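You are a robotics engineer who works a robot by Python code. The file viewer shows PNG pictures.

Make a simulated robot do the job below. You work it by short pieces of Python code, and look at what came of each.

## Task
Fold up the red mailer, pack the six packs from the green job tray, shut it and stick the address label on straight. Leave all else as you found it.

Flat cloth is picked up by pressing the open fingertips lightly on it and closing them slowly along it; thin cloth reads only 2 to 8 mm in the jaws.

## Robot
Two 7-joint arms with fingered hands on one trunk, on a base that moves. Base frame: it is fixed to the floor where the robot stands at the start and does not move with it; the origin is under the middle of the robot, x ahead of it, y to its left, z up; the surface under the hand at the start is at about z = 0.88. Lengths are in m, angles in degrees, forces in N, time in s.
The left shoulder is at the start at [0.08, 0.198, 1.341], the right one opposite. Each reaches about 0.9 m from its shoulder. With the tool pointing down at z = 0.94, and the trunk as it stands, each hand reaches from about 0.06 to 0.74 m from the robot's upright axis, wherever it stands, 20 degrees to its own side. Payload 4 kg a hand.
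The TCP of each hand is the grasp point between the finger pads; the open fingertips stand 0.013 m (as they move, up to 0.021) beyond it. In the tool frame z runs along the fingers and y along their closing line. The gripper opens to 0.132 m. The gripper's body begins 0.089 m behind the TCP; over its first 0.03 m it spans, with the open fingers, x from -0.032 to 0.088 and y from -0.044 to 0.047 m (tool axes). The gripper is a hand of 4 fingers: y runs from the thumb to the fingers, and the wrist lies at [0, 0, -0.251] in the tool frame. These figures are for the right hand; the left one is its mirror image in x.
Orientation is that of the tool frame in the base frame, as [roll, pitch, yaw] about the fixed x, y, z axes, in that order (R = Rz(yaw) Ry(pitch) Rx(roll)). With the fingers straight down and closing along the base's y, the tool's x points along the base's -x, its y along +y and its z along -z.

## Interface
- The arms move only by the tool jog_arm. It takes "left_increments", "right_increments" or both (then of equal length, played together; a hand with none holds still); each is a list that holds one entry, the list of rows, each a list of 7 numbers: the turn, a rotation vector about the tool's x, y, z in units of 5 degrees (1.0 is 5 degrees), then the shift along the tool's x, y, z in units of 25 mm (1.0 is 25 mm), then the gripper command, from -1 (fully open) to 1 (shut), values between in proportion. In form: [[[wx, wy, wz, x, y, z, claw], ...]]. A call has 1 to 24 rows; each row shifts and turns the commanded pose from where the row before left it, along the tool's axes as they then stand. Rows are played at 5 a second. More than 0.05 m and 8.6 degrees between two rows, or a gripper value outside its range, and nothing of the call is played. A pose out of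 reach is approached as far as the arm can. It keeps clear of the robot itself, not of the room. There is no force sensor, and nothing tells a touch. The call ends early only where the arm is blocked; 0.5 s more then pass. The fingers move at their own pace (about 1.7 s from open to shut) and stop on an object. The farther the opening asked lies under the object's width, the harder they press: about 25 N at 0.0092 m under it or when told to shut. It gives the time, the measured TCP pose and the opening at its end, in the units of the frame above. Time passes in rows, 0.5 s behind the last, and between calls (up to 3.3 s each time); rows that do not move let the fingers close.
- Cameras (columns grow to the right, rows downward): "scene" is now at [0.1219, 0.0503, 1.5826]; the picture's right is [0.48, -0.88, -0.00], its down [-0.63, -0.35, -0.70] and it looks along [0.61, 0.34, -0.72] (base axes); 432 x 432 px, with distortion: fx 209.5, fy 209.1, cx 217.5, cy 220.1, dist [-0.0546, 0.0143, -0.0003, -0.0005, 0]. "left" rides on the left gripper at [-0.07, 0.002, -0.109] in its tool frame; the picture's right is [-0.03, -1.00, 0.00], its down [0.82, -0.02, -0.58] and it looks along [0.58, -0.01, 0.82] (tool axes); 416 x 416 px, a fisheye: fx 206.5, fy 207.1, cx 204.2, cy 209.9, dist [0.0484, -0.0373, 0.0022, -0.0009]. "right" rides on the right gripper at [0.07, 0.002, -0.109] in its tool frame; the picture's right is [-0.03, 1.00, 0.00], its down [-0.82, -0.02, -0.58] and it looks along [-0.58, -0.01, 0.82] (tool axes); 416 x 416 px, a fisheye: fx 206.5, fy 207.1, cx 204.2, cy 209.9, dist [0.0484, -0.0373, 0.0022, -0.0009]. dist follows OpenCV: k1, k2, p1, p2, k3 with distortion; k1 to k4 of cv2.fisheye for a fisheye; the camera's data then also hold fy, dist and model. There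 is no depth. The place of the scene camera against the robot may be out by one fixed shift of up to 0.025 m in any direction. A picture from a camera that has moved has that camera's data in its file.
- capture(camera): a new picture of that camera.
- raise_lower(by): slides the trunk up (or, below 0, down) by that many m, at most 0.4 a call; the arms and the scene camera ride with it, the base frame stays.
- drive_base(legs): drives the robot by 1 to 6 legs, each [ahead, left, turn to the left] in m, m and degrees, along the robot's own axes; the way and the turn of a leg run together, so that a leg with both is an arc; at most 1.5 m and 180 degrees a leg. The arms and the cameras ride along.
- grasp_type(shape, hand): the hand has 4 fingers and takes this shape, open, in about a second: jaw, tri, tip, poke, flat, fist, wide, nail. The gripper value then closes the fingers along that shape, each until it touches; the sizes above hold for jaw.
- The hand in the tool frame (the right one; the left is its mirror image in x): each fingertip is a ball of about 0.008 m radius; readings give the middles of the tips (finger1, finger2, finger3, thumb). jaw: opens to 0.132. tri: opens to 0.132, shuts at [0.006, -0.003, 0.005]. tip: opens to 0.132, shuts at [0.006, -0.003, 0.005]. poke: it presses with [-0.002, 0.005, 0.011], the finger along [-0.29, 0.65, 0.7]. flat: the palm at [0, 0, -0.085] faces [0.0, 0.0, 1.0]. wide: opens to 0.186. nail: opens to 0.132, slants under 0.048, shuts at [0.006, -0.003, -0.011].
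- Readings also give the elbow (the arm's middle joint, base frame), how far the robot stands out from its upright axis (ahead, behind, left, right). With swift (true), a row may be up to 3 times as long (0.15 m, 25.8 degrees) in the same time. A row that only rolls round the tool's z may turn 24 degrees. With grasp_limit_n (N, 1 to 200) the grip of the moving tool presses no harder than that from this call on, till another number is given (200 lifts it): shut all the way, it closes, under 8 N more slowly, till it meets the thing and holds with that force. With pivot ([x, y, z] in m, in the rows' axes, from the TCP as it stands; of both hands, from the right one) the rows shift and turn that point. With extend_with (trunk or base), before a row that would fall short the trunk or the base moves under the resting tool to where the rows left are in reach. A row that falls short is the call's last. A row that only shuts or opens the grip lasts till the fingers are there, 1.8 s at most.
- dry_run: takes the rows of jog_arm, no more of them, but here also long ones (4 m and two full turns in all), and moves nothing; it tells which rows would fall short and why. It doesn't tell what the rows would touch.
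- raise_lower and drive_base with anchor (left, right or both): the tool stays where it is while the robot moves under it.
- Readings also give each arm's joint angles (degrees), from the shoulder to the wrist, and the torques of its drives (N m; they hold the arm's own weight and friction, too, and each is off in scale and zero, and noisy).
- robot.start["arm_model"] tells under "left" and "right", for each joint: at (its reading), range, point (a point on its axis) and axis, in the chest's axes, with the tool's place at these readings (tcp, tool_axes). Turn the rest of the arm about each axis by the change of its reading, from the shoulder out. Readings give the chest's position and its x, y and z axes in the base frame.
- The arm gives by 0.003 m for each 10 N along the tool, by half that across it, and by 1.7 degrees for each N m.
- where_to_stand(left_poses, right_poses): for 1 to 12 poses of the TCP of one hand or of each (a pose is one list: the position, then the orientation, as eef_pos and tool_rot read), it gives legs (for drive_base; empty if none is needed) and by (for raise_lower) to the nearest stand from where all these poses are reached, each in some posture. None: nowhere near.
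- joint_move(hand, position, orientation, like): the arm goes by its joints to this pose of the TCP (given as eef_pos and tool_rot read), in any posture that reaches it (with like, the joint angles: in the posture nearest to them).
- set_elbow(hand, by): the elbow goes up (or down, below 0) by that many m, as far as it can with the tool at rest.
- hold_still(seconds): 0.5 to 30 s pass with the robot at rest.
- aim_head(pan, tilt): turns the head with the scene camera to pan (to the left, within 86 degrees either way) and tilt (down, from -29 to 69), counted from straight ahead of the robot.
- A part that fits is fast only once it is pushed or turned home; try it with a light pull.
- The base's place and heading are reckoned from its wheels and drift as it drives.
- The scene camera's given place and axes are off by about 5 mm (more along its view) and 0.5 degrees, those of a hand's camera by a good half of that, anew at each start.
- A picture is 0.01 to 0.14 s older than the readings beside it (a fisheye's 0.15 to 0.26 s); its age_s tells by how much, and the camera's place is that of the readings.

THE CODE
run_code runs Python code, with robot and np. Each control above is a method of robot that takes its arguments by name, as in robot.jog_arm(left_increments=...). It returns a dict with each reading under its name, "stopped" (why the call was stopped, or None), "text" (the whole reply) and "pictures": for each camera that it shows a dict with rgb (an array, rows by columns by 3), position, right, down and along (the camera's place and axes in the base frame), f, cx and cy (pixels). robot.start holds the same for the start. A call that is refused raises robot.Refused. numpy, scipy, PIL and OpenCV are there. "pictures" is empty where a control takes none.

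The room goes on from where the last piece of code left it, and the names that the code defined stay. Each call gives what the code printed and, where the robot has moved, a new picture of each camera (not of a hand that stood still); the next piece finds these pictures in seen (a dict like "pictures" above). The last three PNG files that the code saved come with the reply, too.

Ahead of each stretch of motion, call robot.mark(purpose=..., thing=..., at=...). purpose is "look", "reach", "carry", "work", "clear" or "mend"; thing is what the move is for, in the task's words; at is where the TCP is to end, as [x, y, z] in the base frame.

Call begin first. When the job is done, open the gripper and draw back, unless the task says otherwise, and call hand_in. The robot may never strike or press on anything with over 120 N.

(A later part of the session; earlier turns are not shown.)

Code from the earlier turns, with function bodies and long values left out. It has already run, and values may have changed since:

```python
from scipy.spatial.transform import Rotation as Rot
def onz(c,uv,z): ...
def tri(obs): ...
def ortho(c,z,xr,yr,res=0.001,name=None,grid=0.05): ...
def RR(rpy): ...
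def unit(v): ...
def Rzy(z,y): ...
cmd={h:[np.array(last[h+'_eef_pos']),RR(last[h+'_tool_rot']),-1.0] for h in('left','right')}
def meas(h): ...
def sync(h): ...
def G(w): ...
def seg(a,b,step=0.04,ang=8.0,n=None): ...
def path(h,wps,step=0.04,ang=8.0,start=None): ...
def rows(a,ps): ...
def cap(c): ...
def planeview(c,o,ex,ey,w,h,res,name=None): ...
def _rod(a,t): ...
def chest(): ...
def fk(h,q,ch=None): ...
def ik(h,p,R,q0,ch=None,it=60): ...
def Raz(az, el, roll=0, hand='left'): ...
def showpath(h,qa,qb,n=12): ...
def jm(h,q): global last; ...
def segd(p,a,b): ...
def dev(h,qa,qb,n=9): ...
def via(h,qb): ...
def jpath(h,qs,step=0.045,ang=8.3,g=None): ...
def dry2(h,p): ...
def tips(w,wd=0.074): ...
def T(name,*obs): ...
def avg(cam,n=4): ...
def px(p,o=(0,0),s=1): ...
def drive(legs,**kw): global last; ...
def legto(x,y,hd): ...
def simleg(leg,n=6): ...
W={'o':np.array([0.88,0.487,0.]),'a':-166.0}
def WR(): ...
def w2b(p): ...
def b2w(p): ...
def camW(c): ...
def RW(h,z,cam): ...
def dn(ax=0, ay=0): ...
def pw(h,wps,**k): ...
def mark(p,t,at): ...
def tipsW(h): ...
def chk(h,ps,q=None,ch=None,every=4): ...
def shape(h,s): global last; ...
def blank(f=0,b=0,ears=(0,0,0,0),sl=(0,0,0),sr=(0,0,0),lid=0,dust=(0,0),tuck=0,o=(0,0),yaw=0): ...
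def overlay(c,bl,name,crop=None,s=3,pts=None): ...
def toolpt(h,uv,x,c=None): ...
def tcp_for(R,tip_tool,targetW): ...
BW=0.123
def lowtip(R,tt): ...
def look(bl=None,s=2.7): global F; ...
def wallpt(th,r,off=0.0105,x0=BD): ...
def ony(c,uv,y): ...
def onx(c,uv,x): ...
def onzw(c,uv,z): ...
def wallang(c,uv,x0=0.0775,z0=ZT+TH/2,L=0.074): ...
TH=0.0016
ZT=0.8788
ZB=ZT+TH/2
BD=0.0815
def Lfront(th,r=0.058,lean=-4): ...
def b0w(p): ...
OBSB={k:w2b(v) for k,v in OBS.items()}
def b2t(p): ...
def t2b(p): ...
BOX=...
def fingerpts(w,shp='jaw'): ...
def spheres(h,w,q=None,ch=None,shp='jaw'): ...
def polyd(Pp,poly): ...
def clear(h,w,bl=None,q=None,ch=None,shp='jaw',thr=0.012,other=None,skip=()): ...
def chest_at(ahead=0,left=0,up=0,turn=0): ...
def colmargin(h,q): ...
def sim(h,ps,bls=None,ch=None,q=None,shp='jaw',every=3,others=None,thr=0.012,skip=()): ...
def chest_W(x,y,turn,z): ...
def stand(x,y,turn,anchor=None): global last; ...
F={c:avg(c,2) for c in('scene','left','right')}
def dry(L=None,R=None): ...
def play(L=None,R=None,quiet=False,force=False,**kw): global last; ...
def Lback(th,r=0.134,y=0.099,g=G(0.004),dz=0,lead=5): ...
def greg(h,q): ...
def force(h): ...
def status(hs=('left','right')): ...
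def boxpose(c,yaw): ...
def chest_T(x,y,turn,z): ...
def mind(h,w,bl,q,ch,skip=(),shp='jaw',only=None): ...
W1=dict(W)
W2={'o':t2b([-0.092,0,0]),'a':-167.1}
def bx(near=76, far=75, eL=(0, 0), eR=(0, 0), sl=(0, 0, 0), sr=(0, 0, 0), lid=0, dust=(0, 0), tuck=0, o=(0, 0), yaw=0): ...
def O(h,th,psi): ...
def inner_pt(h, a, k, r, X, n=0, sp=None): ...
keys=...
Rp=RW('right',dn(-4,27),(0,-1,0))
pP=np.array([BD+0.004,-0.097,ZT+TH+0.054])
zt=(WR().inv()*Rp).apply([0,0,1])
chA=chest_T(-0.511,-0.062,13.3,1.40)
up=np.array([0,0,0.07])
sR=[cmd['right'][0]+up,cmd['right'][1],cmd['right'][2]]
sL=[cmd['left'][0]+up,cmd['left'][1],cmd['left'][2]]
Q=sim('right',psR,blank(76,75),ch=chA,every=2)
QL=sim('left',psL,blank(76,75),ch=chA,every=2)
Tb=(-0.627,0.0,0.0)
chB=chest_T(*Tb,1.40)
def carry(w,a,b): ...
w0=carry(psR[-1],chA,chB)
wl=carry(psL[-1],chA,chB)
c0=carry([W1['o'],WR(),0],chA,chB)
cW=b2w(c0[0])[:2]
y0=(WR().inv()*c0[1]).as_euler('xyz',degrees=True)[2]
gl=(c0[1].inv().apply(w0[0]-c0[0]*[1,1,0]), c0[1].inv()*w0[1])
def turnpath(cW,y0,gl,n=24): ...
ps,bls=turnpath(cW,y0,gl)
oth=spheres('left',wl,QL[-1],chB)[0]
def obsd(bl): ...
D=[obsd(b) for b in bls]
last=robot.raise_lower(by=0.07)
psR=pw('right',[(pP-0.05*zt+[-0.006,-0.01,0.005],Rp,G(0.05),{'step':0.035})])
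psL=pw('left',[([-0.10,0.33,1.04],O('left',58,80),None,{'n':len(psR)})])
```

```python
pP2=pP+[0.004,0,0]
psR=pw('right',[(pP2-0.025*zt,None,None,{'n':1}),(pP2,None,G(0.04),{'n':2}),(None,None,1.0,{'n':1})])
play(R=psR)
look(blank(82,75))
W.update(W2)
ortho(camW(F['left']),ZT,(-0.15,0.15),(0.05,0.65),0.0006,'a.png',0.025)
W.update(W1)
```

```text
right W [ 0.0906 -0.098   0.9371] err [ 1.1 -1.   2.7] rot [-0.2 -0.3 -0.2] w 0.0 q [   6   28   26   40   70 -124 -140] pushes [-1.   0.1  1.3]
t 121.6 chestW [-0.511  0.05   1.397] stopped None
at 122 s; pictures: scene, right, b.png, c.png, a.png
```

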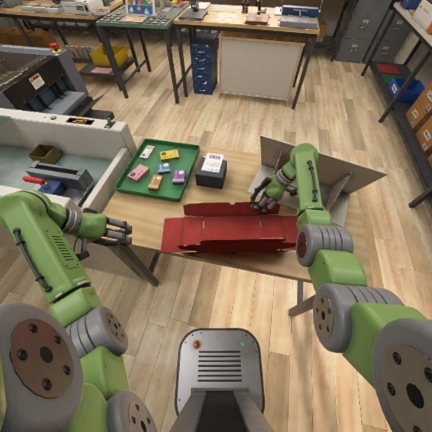

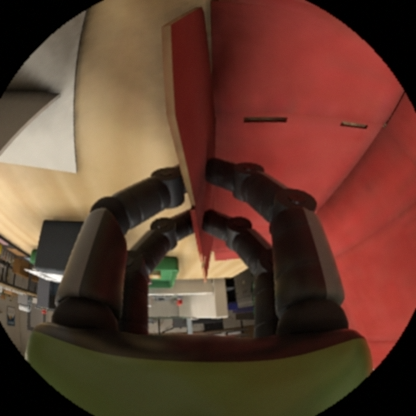

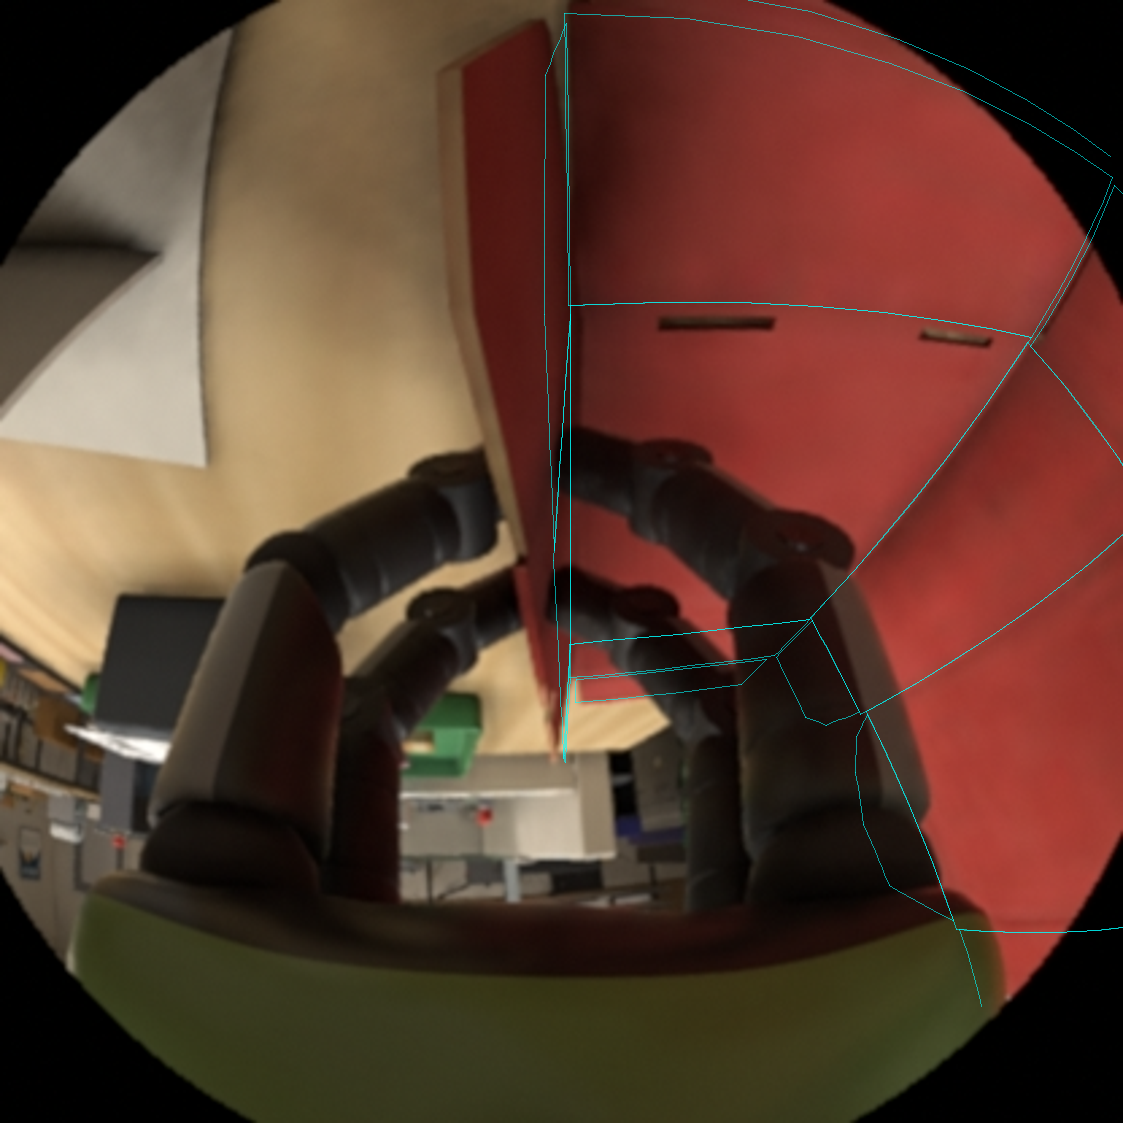

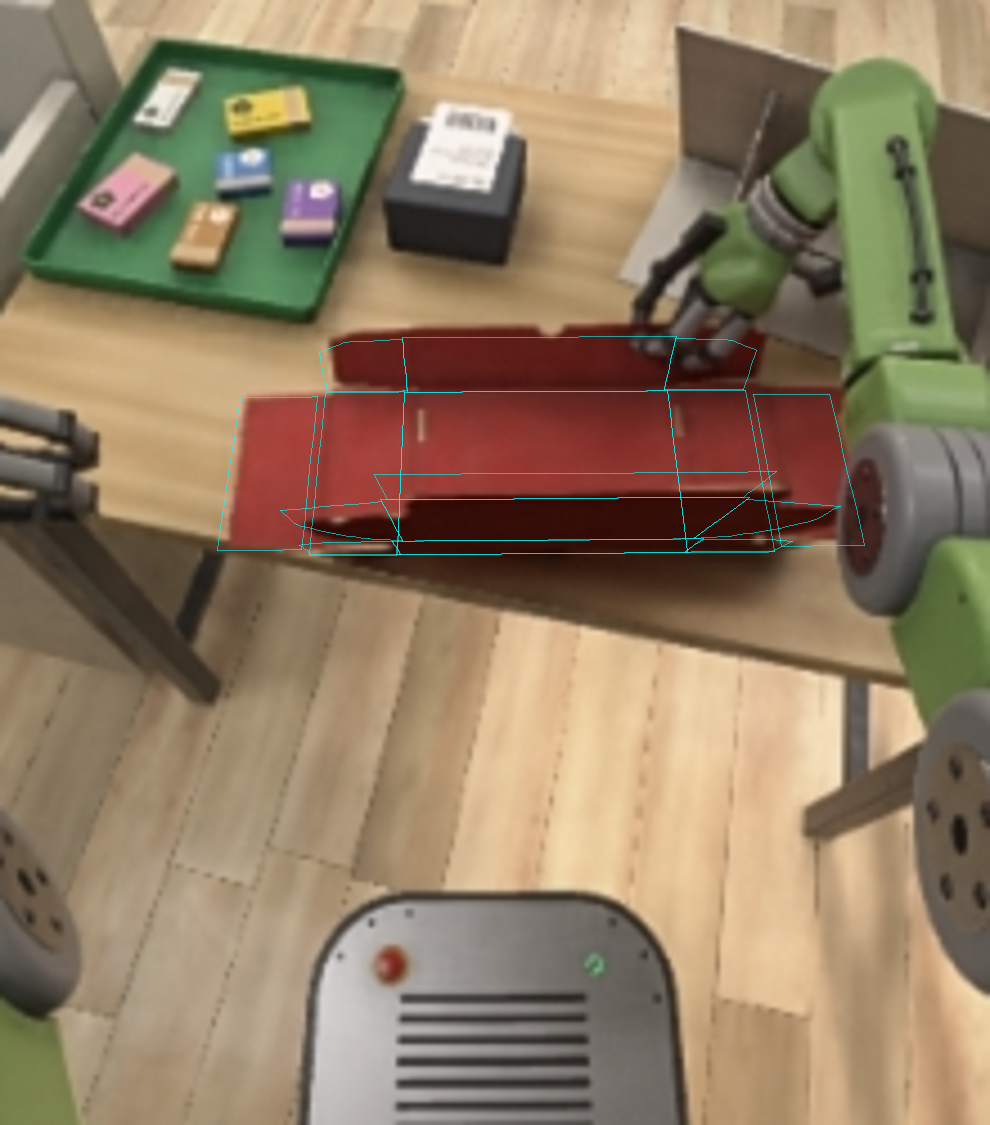

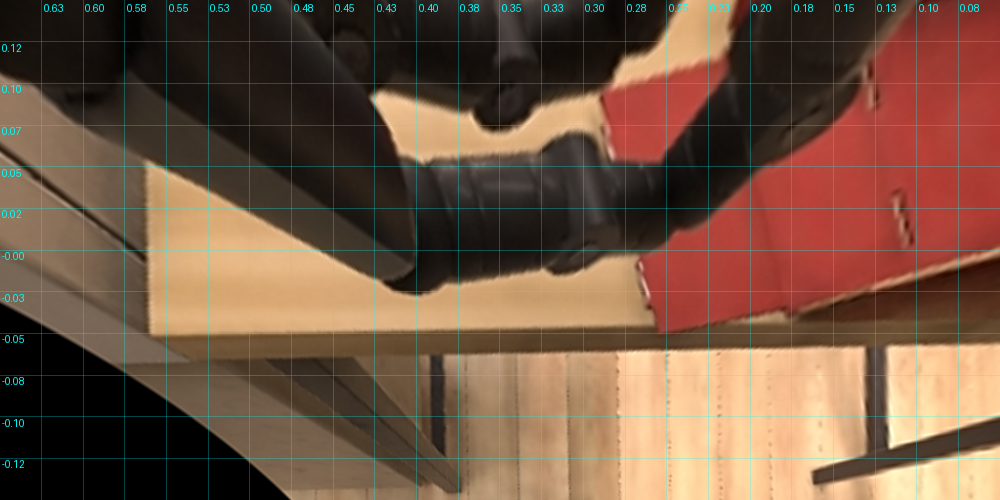

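```python
W.update(W1)
pm,Rm=meas('right'); gl=(b2w(pm)-[0.002,0,0], WR().inv()*Rm)   # grip in the blank's own frame
W2['a']=-165.9; W.update(W2)
mark('carry','red mailer',[0.065,-0.145,0.937])
stand(-0.535,0.0,0.0)
pm,Rm=meas('right'); Rb=WR().inv()*Rm*gl[1].inv(); y0=Rb.as_euler('xyz',degrees=True)[2]; cW=(b2w(pm)-Rot.from_euler('z',y0,degrees=True).apply(gl[0]))[:2]
print(cW,y0)
look(blank(78,73,o=cW,yaw=y0))
```

```text
[ -0.106   0.064 -12.1  ] head pan, tilt: [0.1, 58.0]
left W [-0.1215  0.2825  1.0402] err [0. 0. 0.] rot [0. 0. 0.] w 0.0004 q [  37  -34   84   60  105 -158  -40] pushes [ 1.1  0.5 -0.2]
right W [ 0.0674 -0.1456  0.9373] err [0. 0. 0.] rot [0. 0. 0.] w 0.0 q [   6   28   26   40   70 -124 -140] pushes [ 0.9  0.  -1. ]
t 123.5 chestW [-0.534  0.     1.396] stopped None
[-0.02144659 -0.04777625] 0.14493448666603684
at 123 s; pictures: scene, right, left, a.png, b.png, c.png
```

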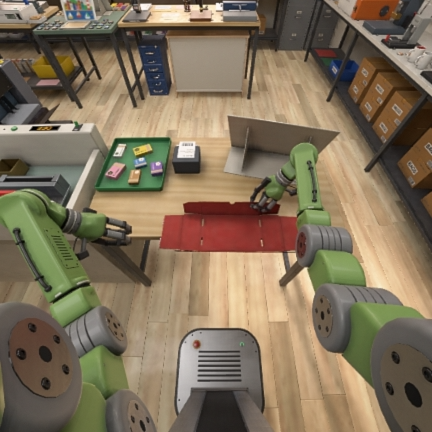

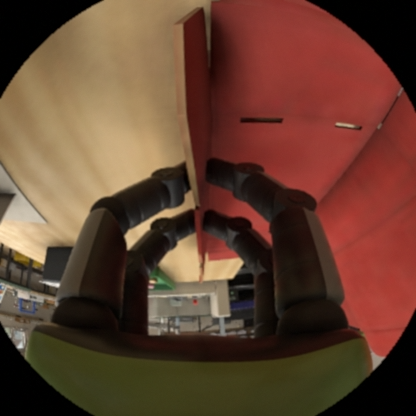

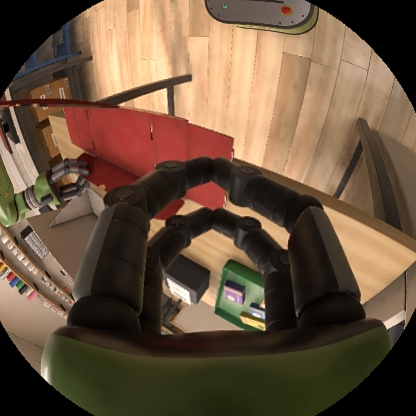

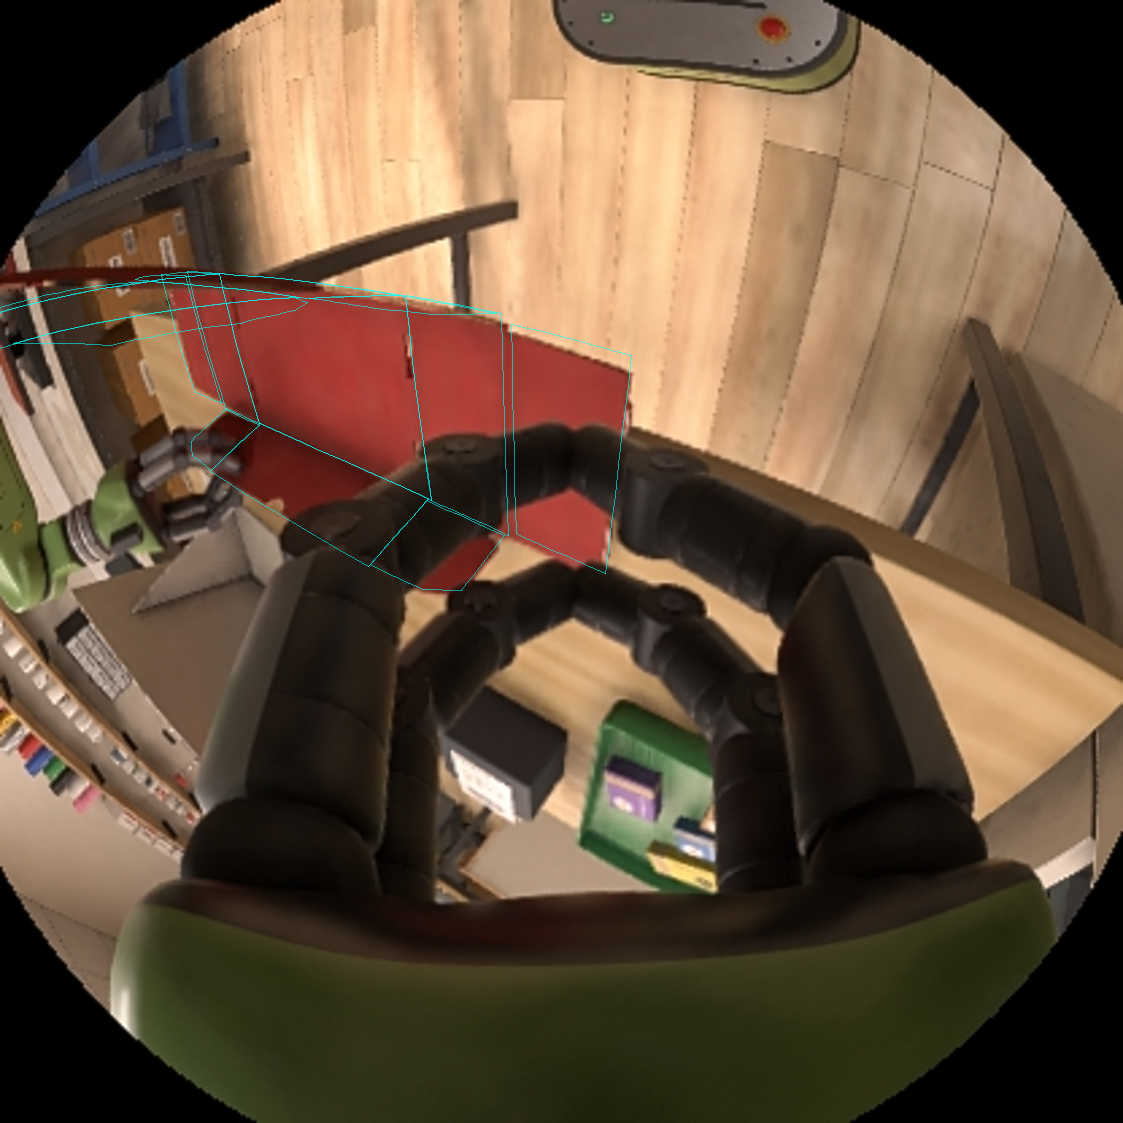

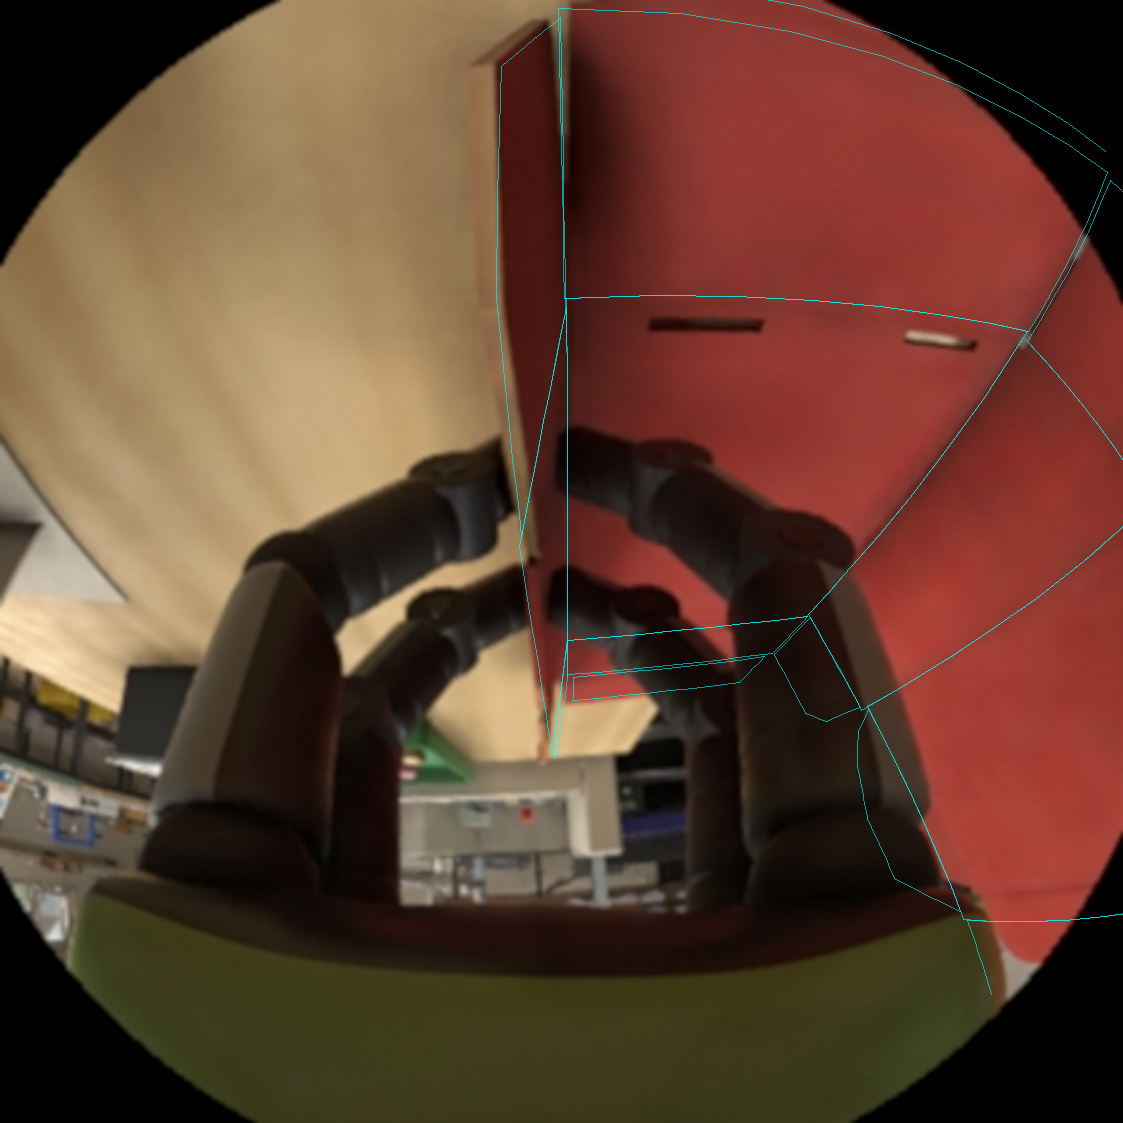

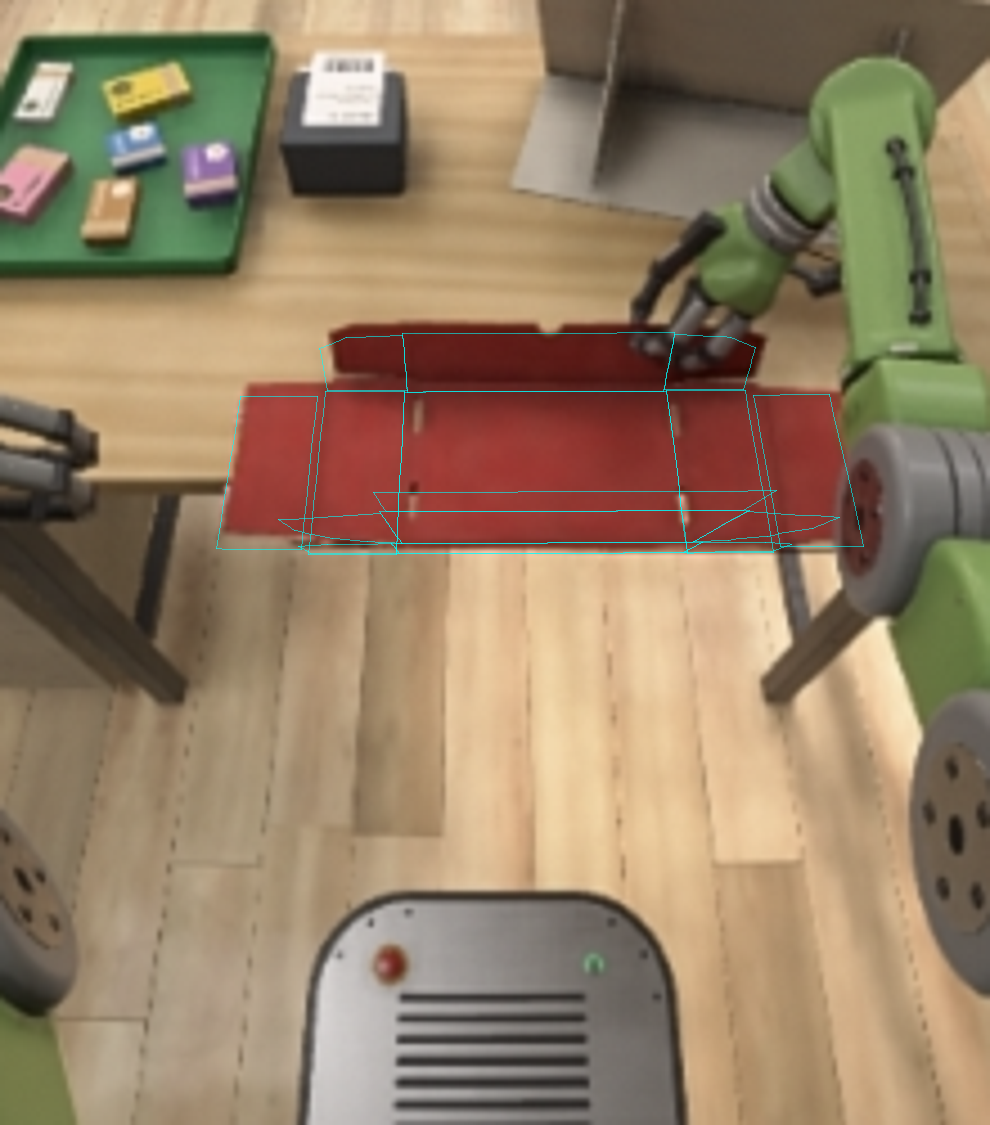

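```python
gl2=(gl[0]-[0,0,0.0025],gl[1])
ps,bls=turnpath(cW,y0,gl2)
oth=spheres('left',cmd['left'],np.array(last['left_joint angles']))[0]
D=[obsd(b) for b in bls]; print({k:round(min(d[k] for d in D),3) for k in D[0]})
print(dry(None,ps))
mark('carry','red mailer',b2w(ps[-1][0]))
play(R=ps[:12])
look(bls[11])
```

```text
{'disp': np.float64(0.062), 'tray': np.float64(0.09), 'card': np.float64(0.144), 'rib1': np.float64(0.038), 'rib2': np.float64(0.132), 'foot': np.float64(0.028), 'L': np.float64(0.077)}
True
right W [-0.1152 -0.1309  0.9366] err [ 1.3 -0.9  2. ] rot [ 0.4 -0.1  0.3] w 0.0003 q [-13 -46  51 100  26 -93 -49] pushes [ 0.5  0.4 -2.3]
t 126.8 chestW [-0.535  0.     1.396] stopped None
at 127 s; pictures: scene, right, a.png, b.png, c.png
```

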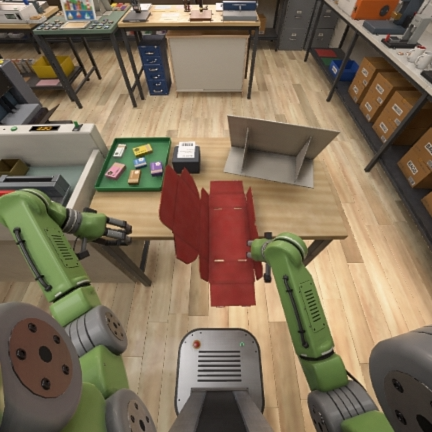

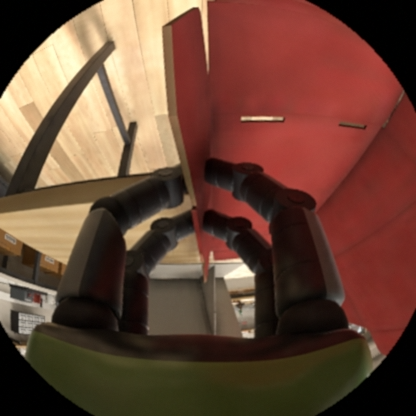

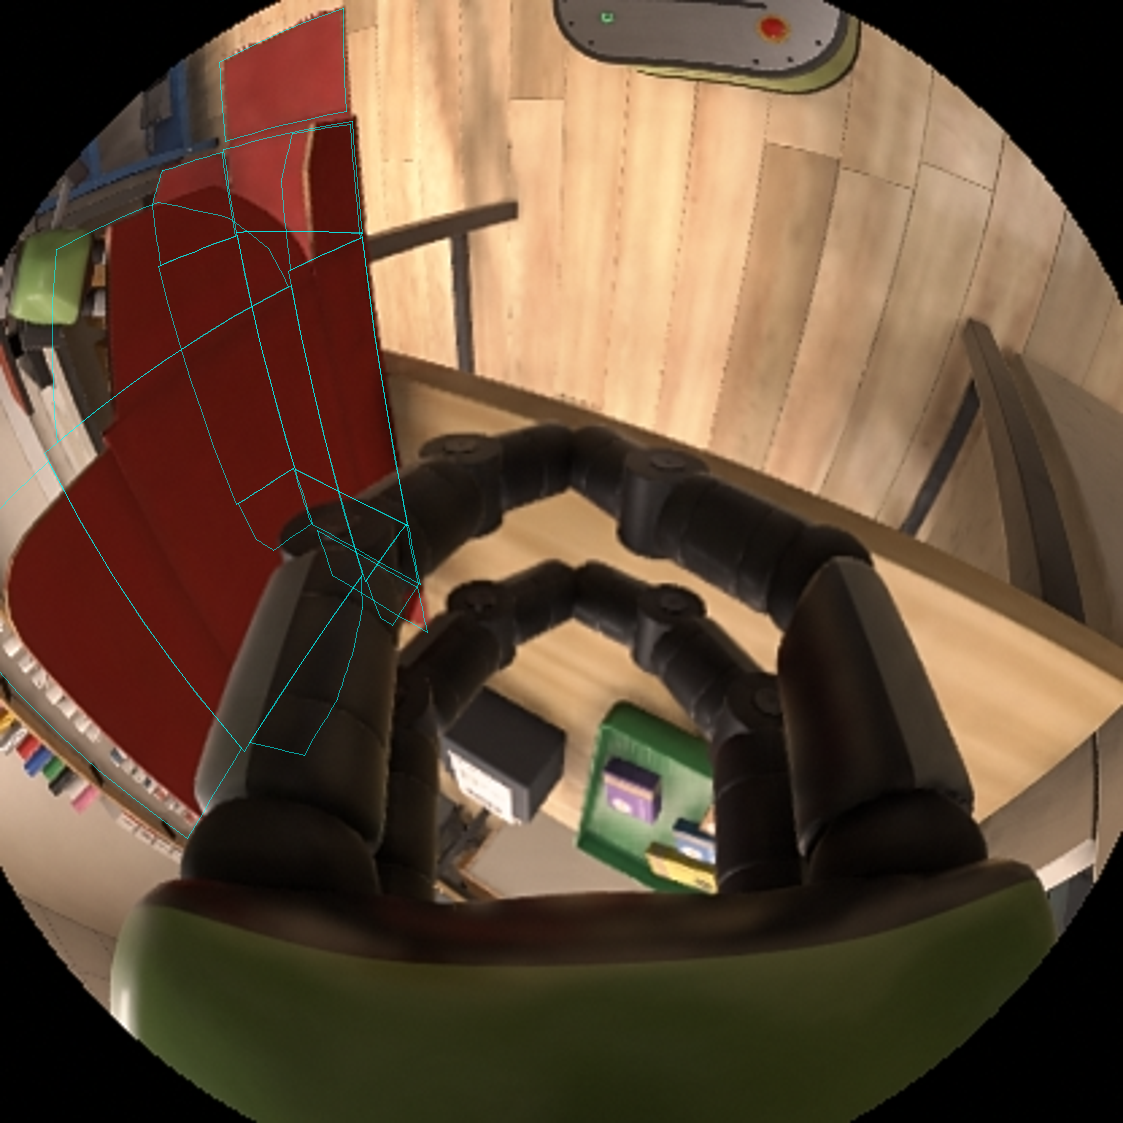

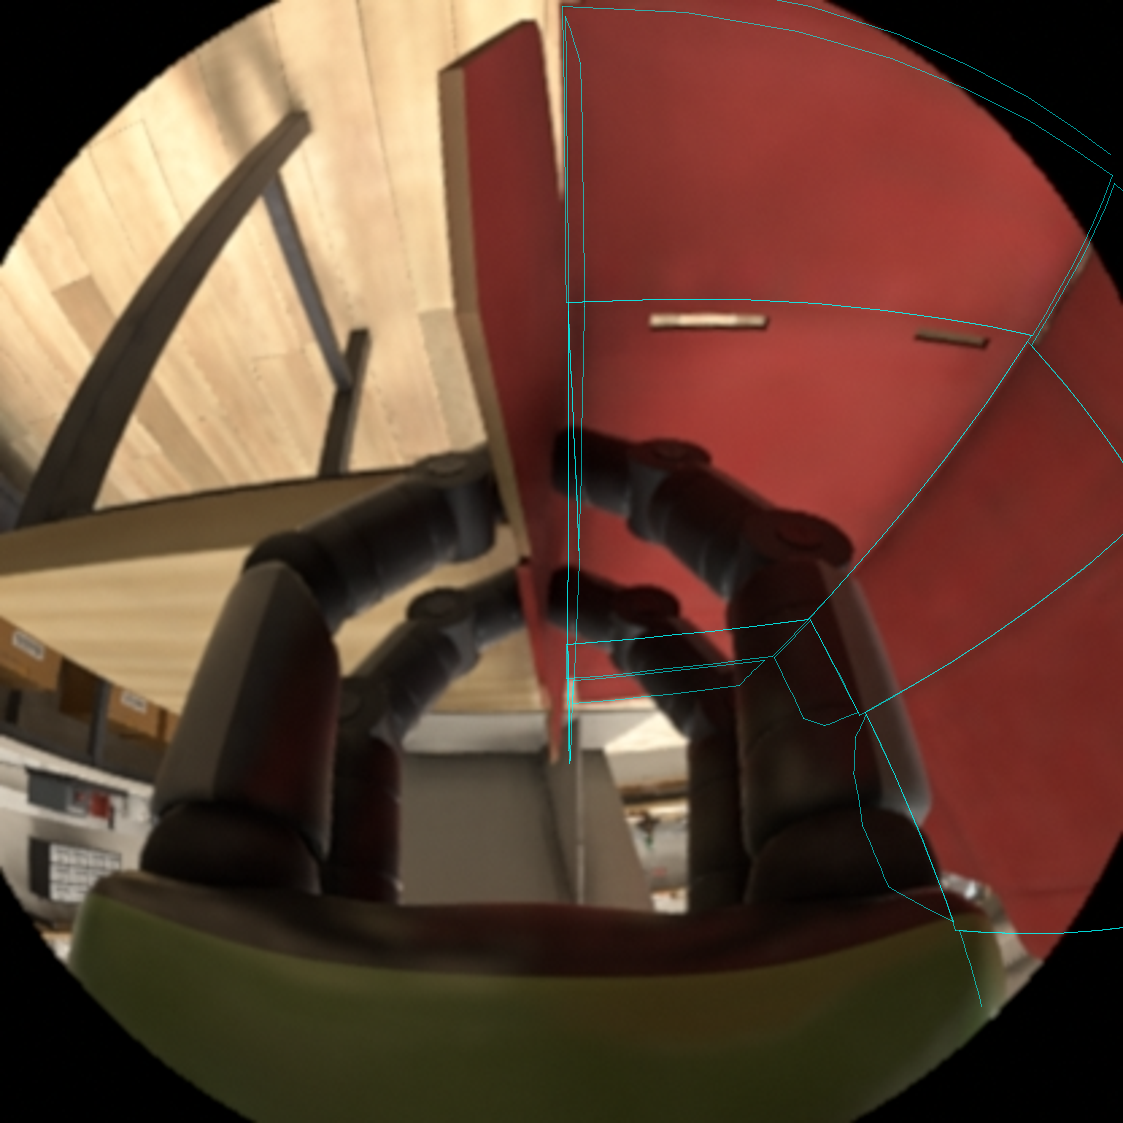

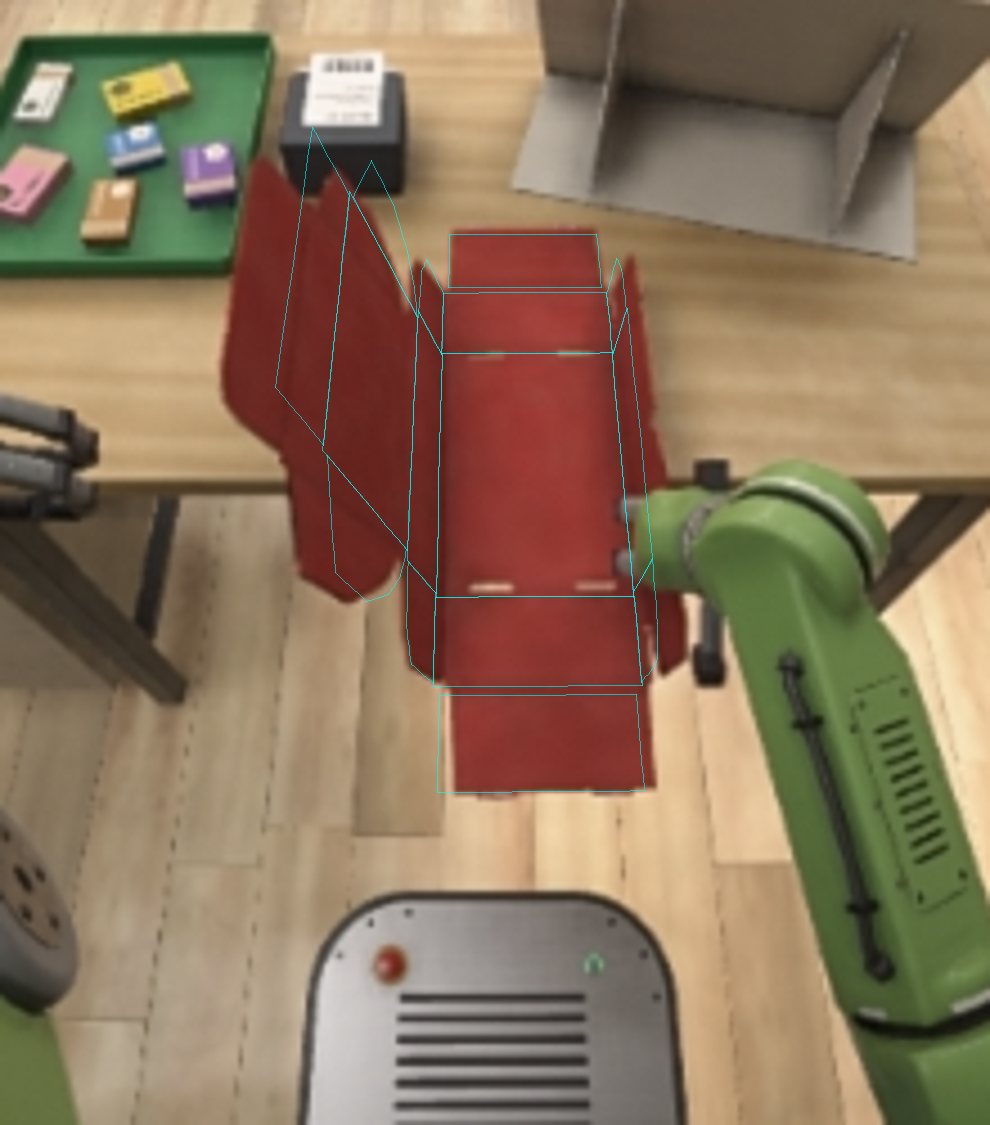

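```python
play(R=ps[12:])
look(bx(74,66))
ortho(camW(F['scene']),ZT+TH,(-0.2,0.4),(-0.45,0.45),0.0009,'b.png',0.05)
```

```text
right W [-0.0873  0.0983  0.9336] err [ 1.3  0.2 -1. ] rot [-0.1  0.3 -0.1] w 0.0002 q [ -49   24   44   19   28 -132   97] pushes [-0.1  0.3 -2. ]
t 129.6 chestW [-0.532  0.003  1.398] stopped None
at 130 s; pictures: scene, right, a.png, c.png, b.png
```

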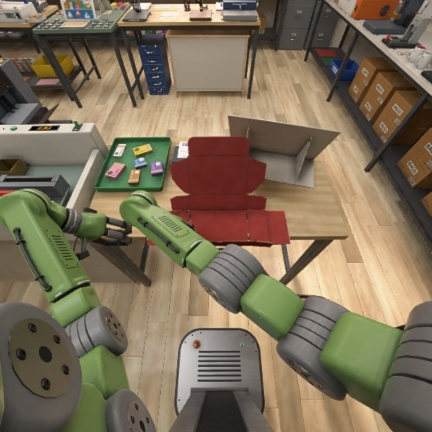

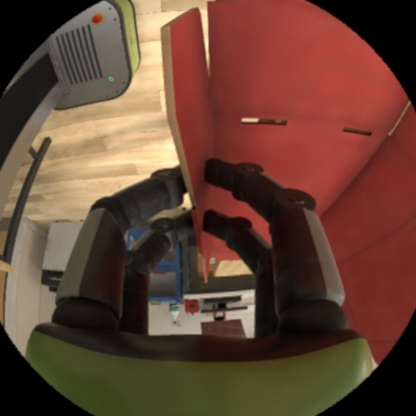

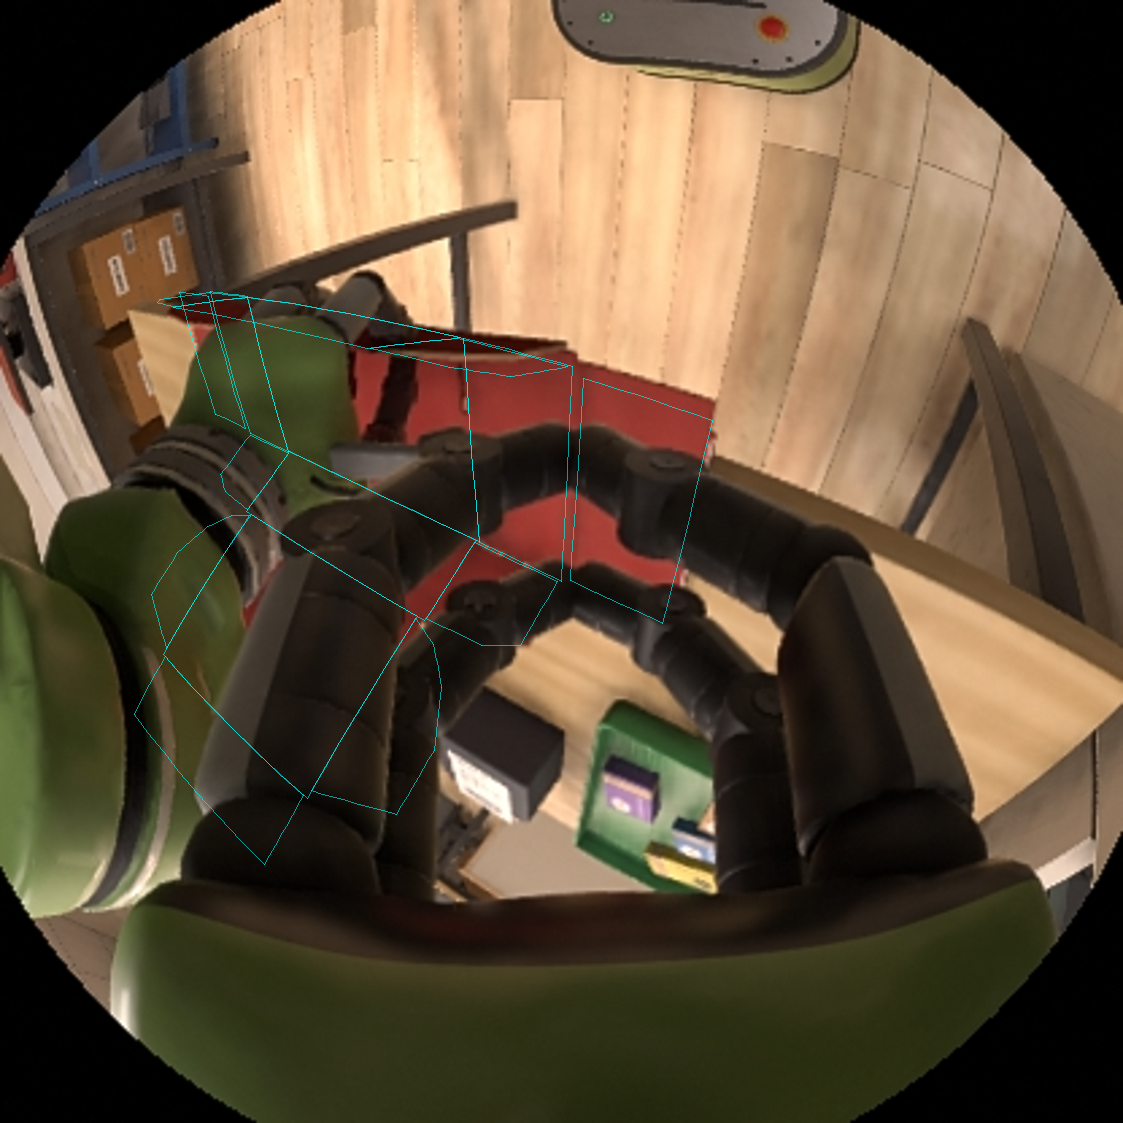

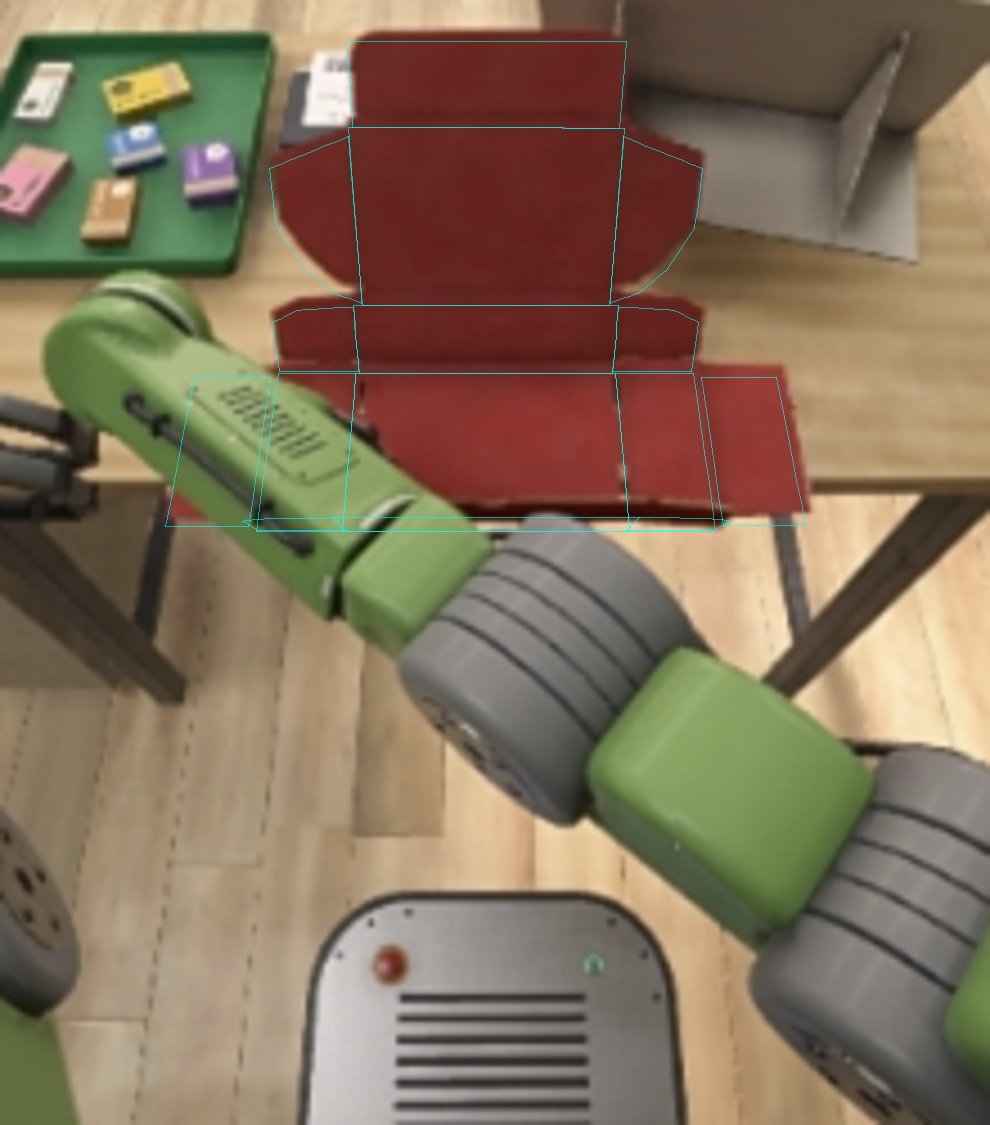

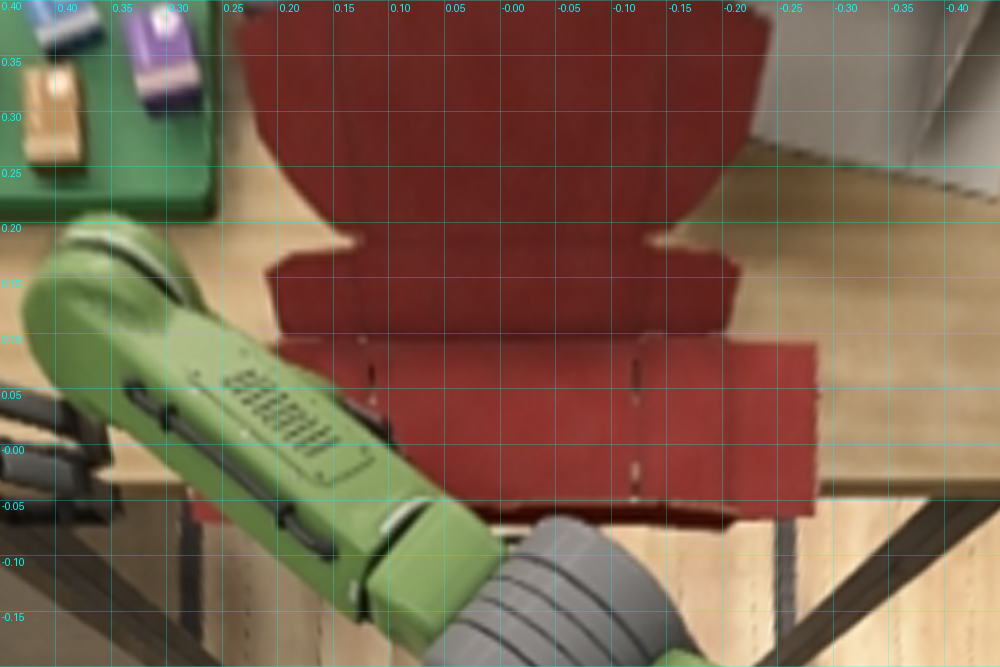

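```python
zt=(WR().inv()*cmd['right'][1]).apply([0,0,1]); p0=b2w(cmd['right'][0])
Rpin=RW('right',dn(0,20),(0,1,0))
psR=pw('right',[(None,None,G(0.045),{'n':1}),(p0-0.025*zt,None,None,{'n':1}),(p0-0.055*zt+[0.01,-0.01,0],None,G(0.06),{'n':1}),([0.012,-0.04,0.985],Rpin,G(0.06))])
sim('right',psR,bx(74,66),skip=('front',))
mark('clear','red mailer',[0.012,-0.04,0.985])
play(R=psR)
mark('reach','red mailer',[0.012,-0.04,0.92])
last=robot.raise_lower(by=-0.065); sync('left'); sync('right'); status()
look(bx(74,66))
```

```text
r 0 [-0.089  0.098  0.935] [ -49   24   43   19   28 -132   96]   
r 1 [-0.09   0.109  0.957] [ -50   26   45   17   30 -135   99]   tip-frontearR 11
r 3 [-0.066  0.087  0.984] [ -44   16   57   23   35 -137   93]   
r 6 [-0.019  0.011  0.985] [ -24   -1   66   39   49 -127   70]   
r 8 [ 0.012 -0.04   0.985] [  -9    0   63   39   63 -123   55]   
right W [ 0.0136 -0.0402  0.9856] err [ 1.6 -0.2  0.6] rot [ 0.2 -0.2  0.1] w 0.0599 q [  -9    0   63   41   64 -125   57] pushes [ 0.4  0.1 -0.2]
t 133.3 chestW [-5.330e-01  1.000e-03  1.394e+00] stopped None
left W [-0.121   0.2813  0.9758] err [0. 0. 0.] rot [0. 0. 0.] w 0.0004 q [  37  -34   84   60  105 -158  -40] pushes [ 1.8  0.5 -1. ]
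right W [ 0.0135 -0.0398  0.9206] err [0. 0. 0.] rot [0. 0. 0.] w 0.0599 q [  -9    1   61   43   64 -125   57] pushes [0.1 0.3 0.8]
t 134.7 chestW [-5.320e-01 -1.000e-03  1.333e+00] stopped None
at 135 s; pictures: scene, right, left, a.png, b.png, c.png
```

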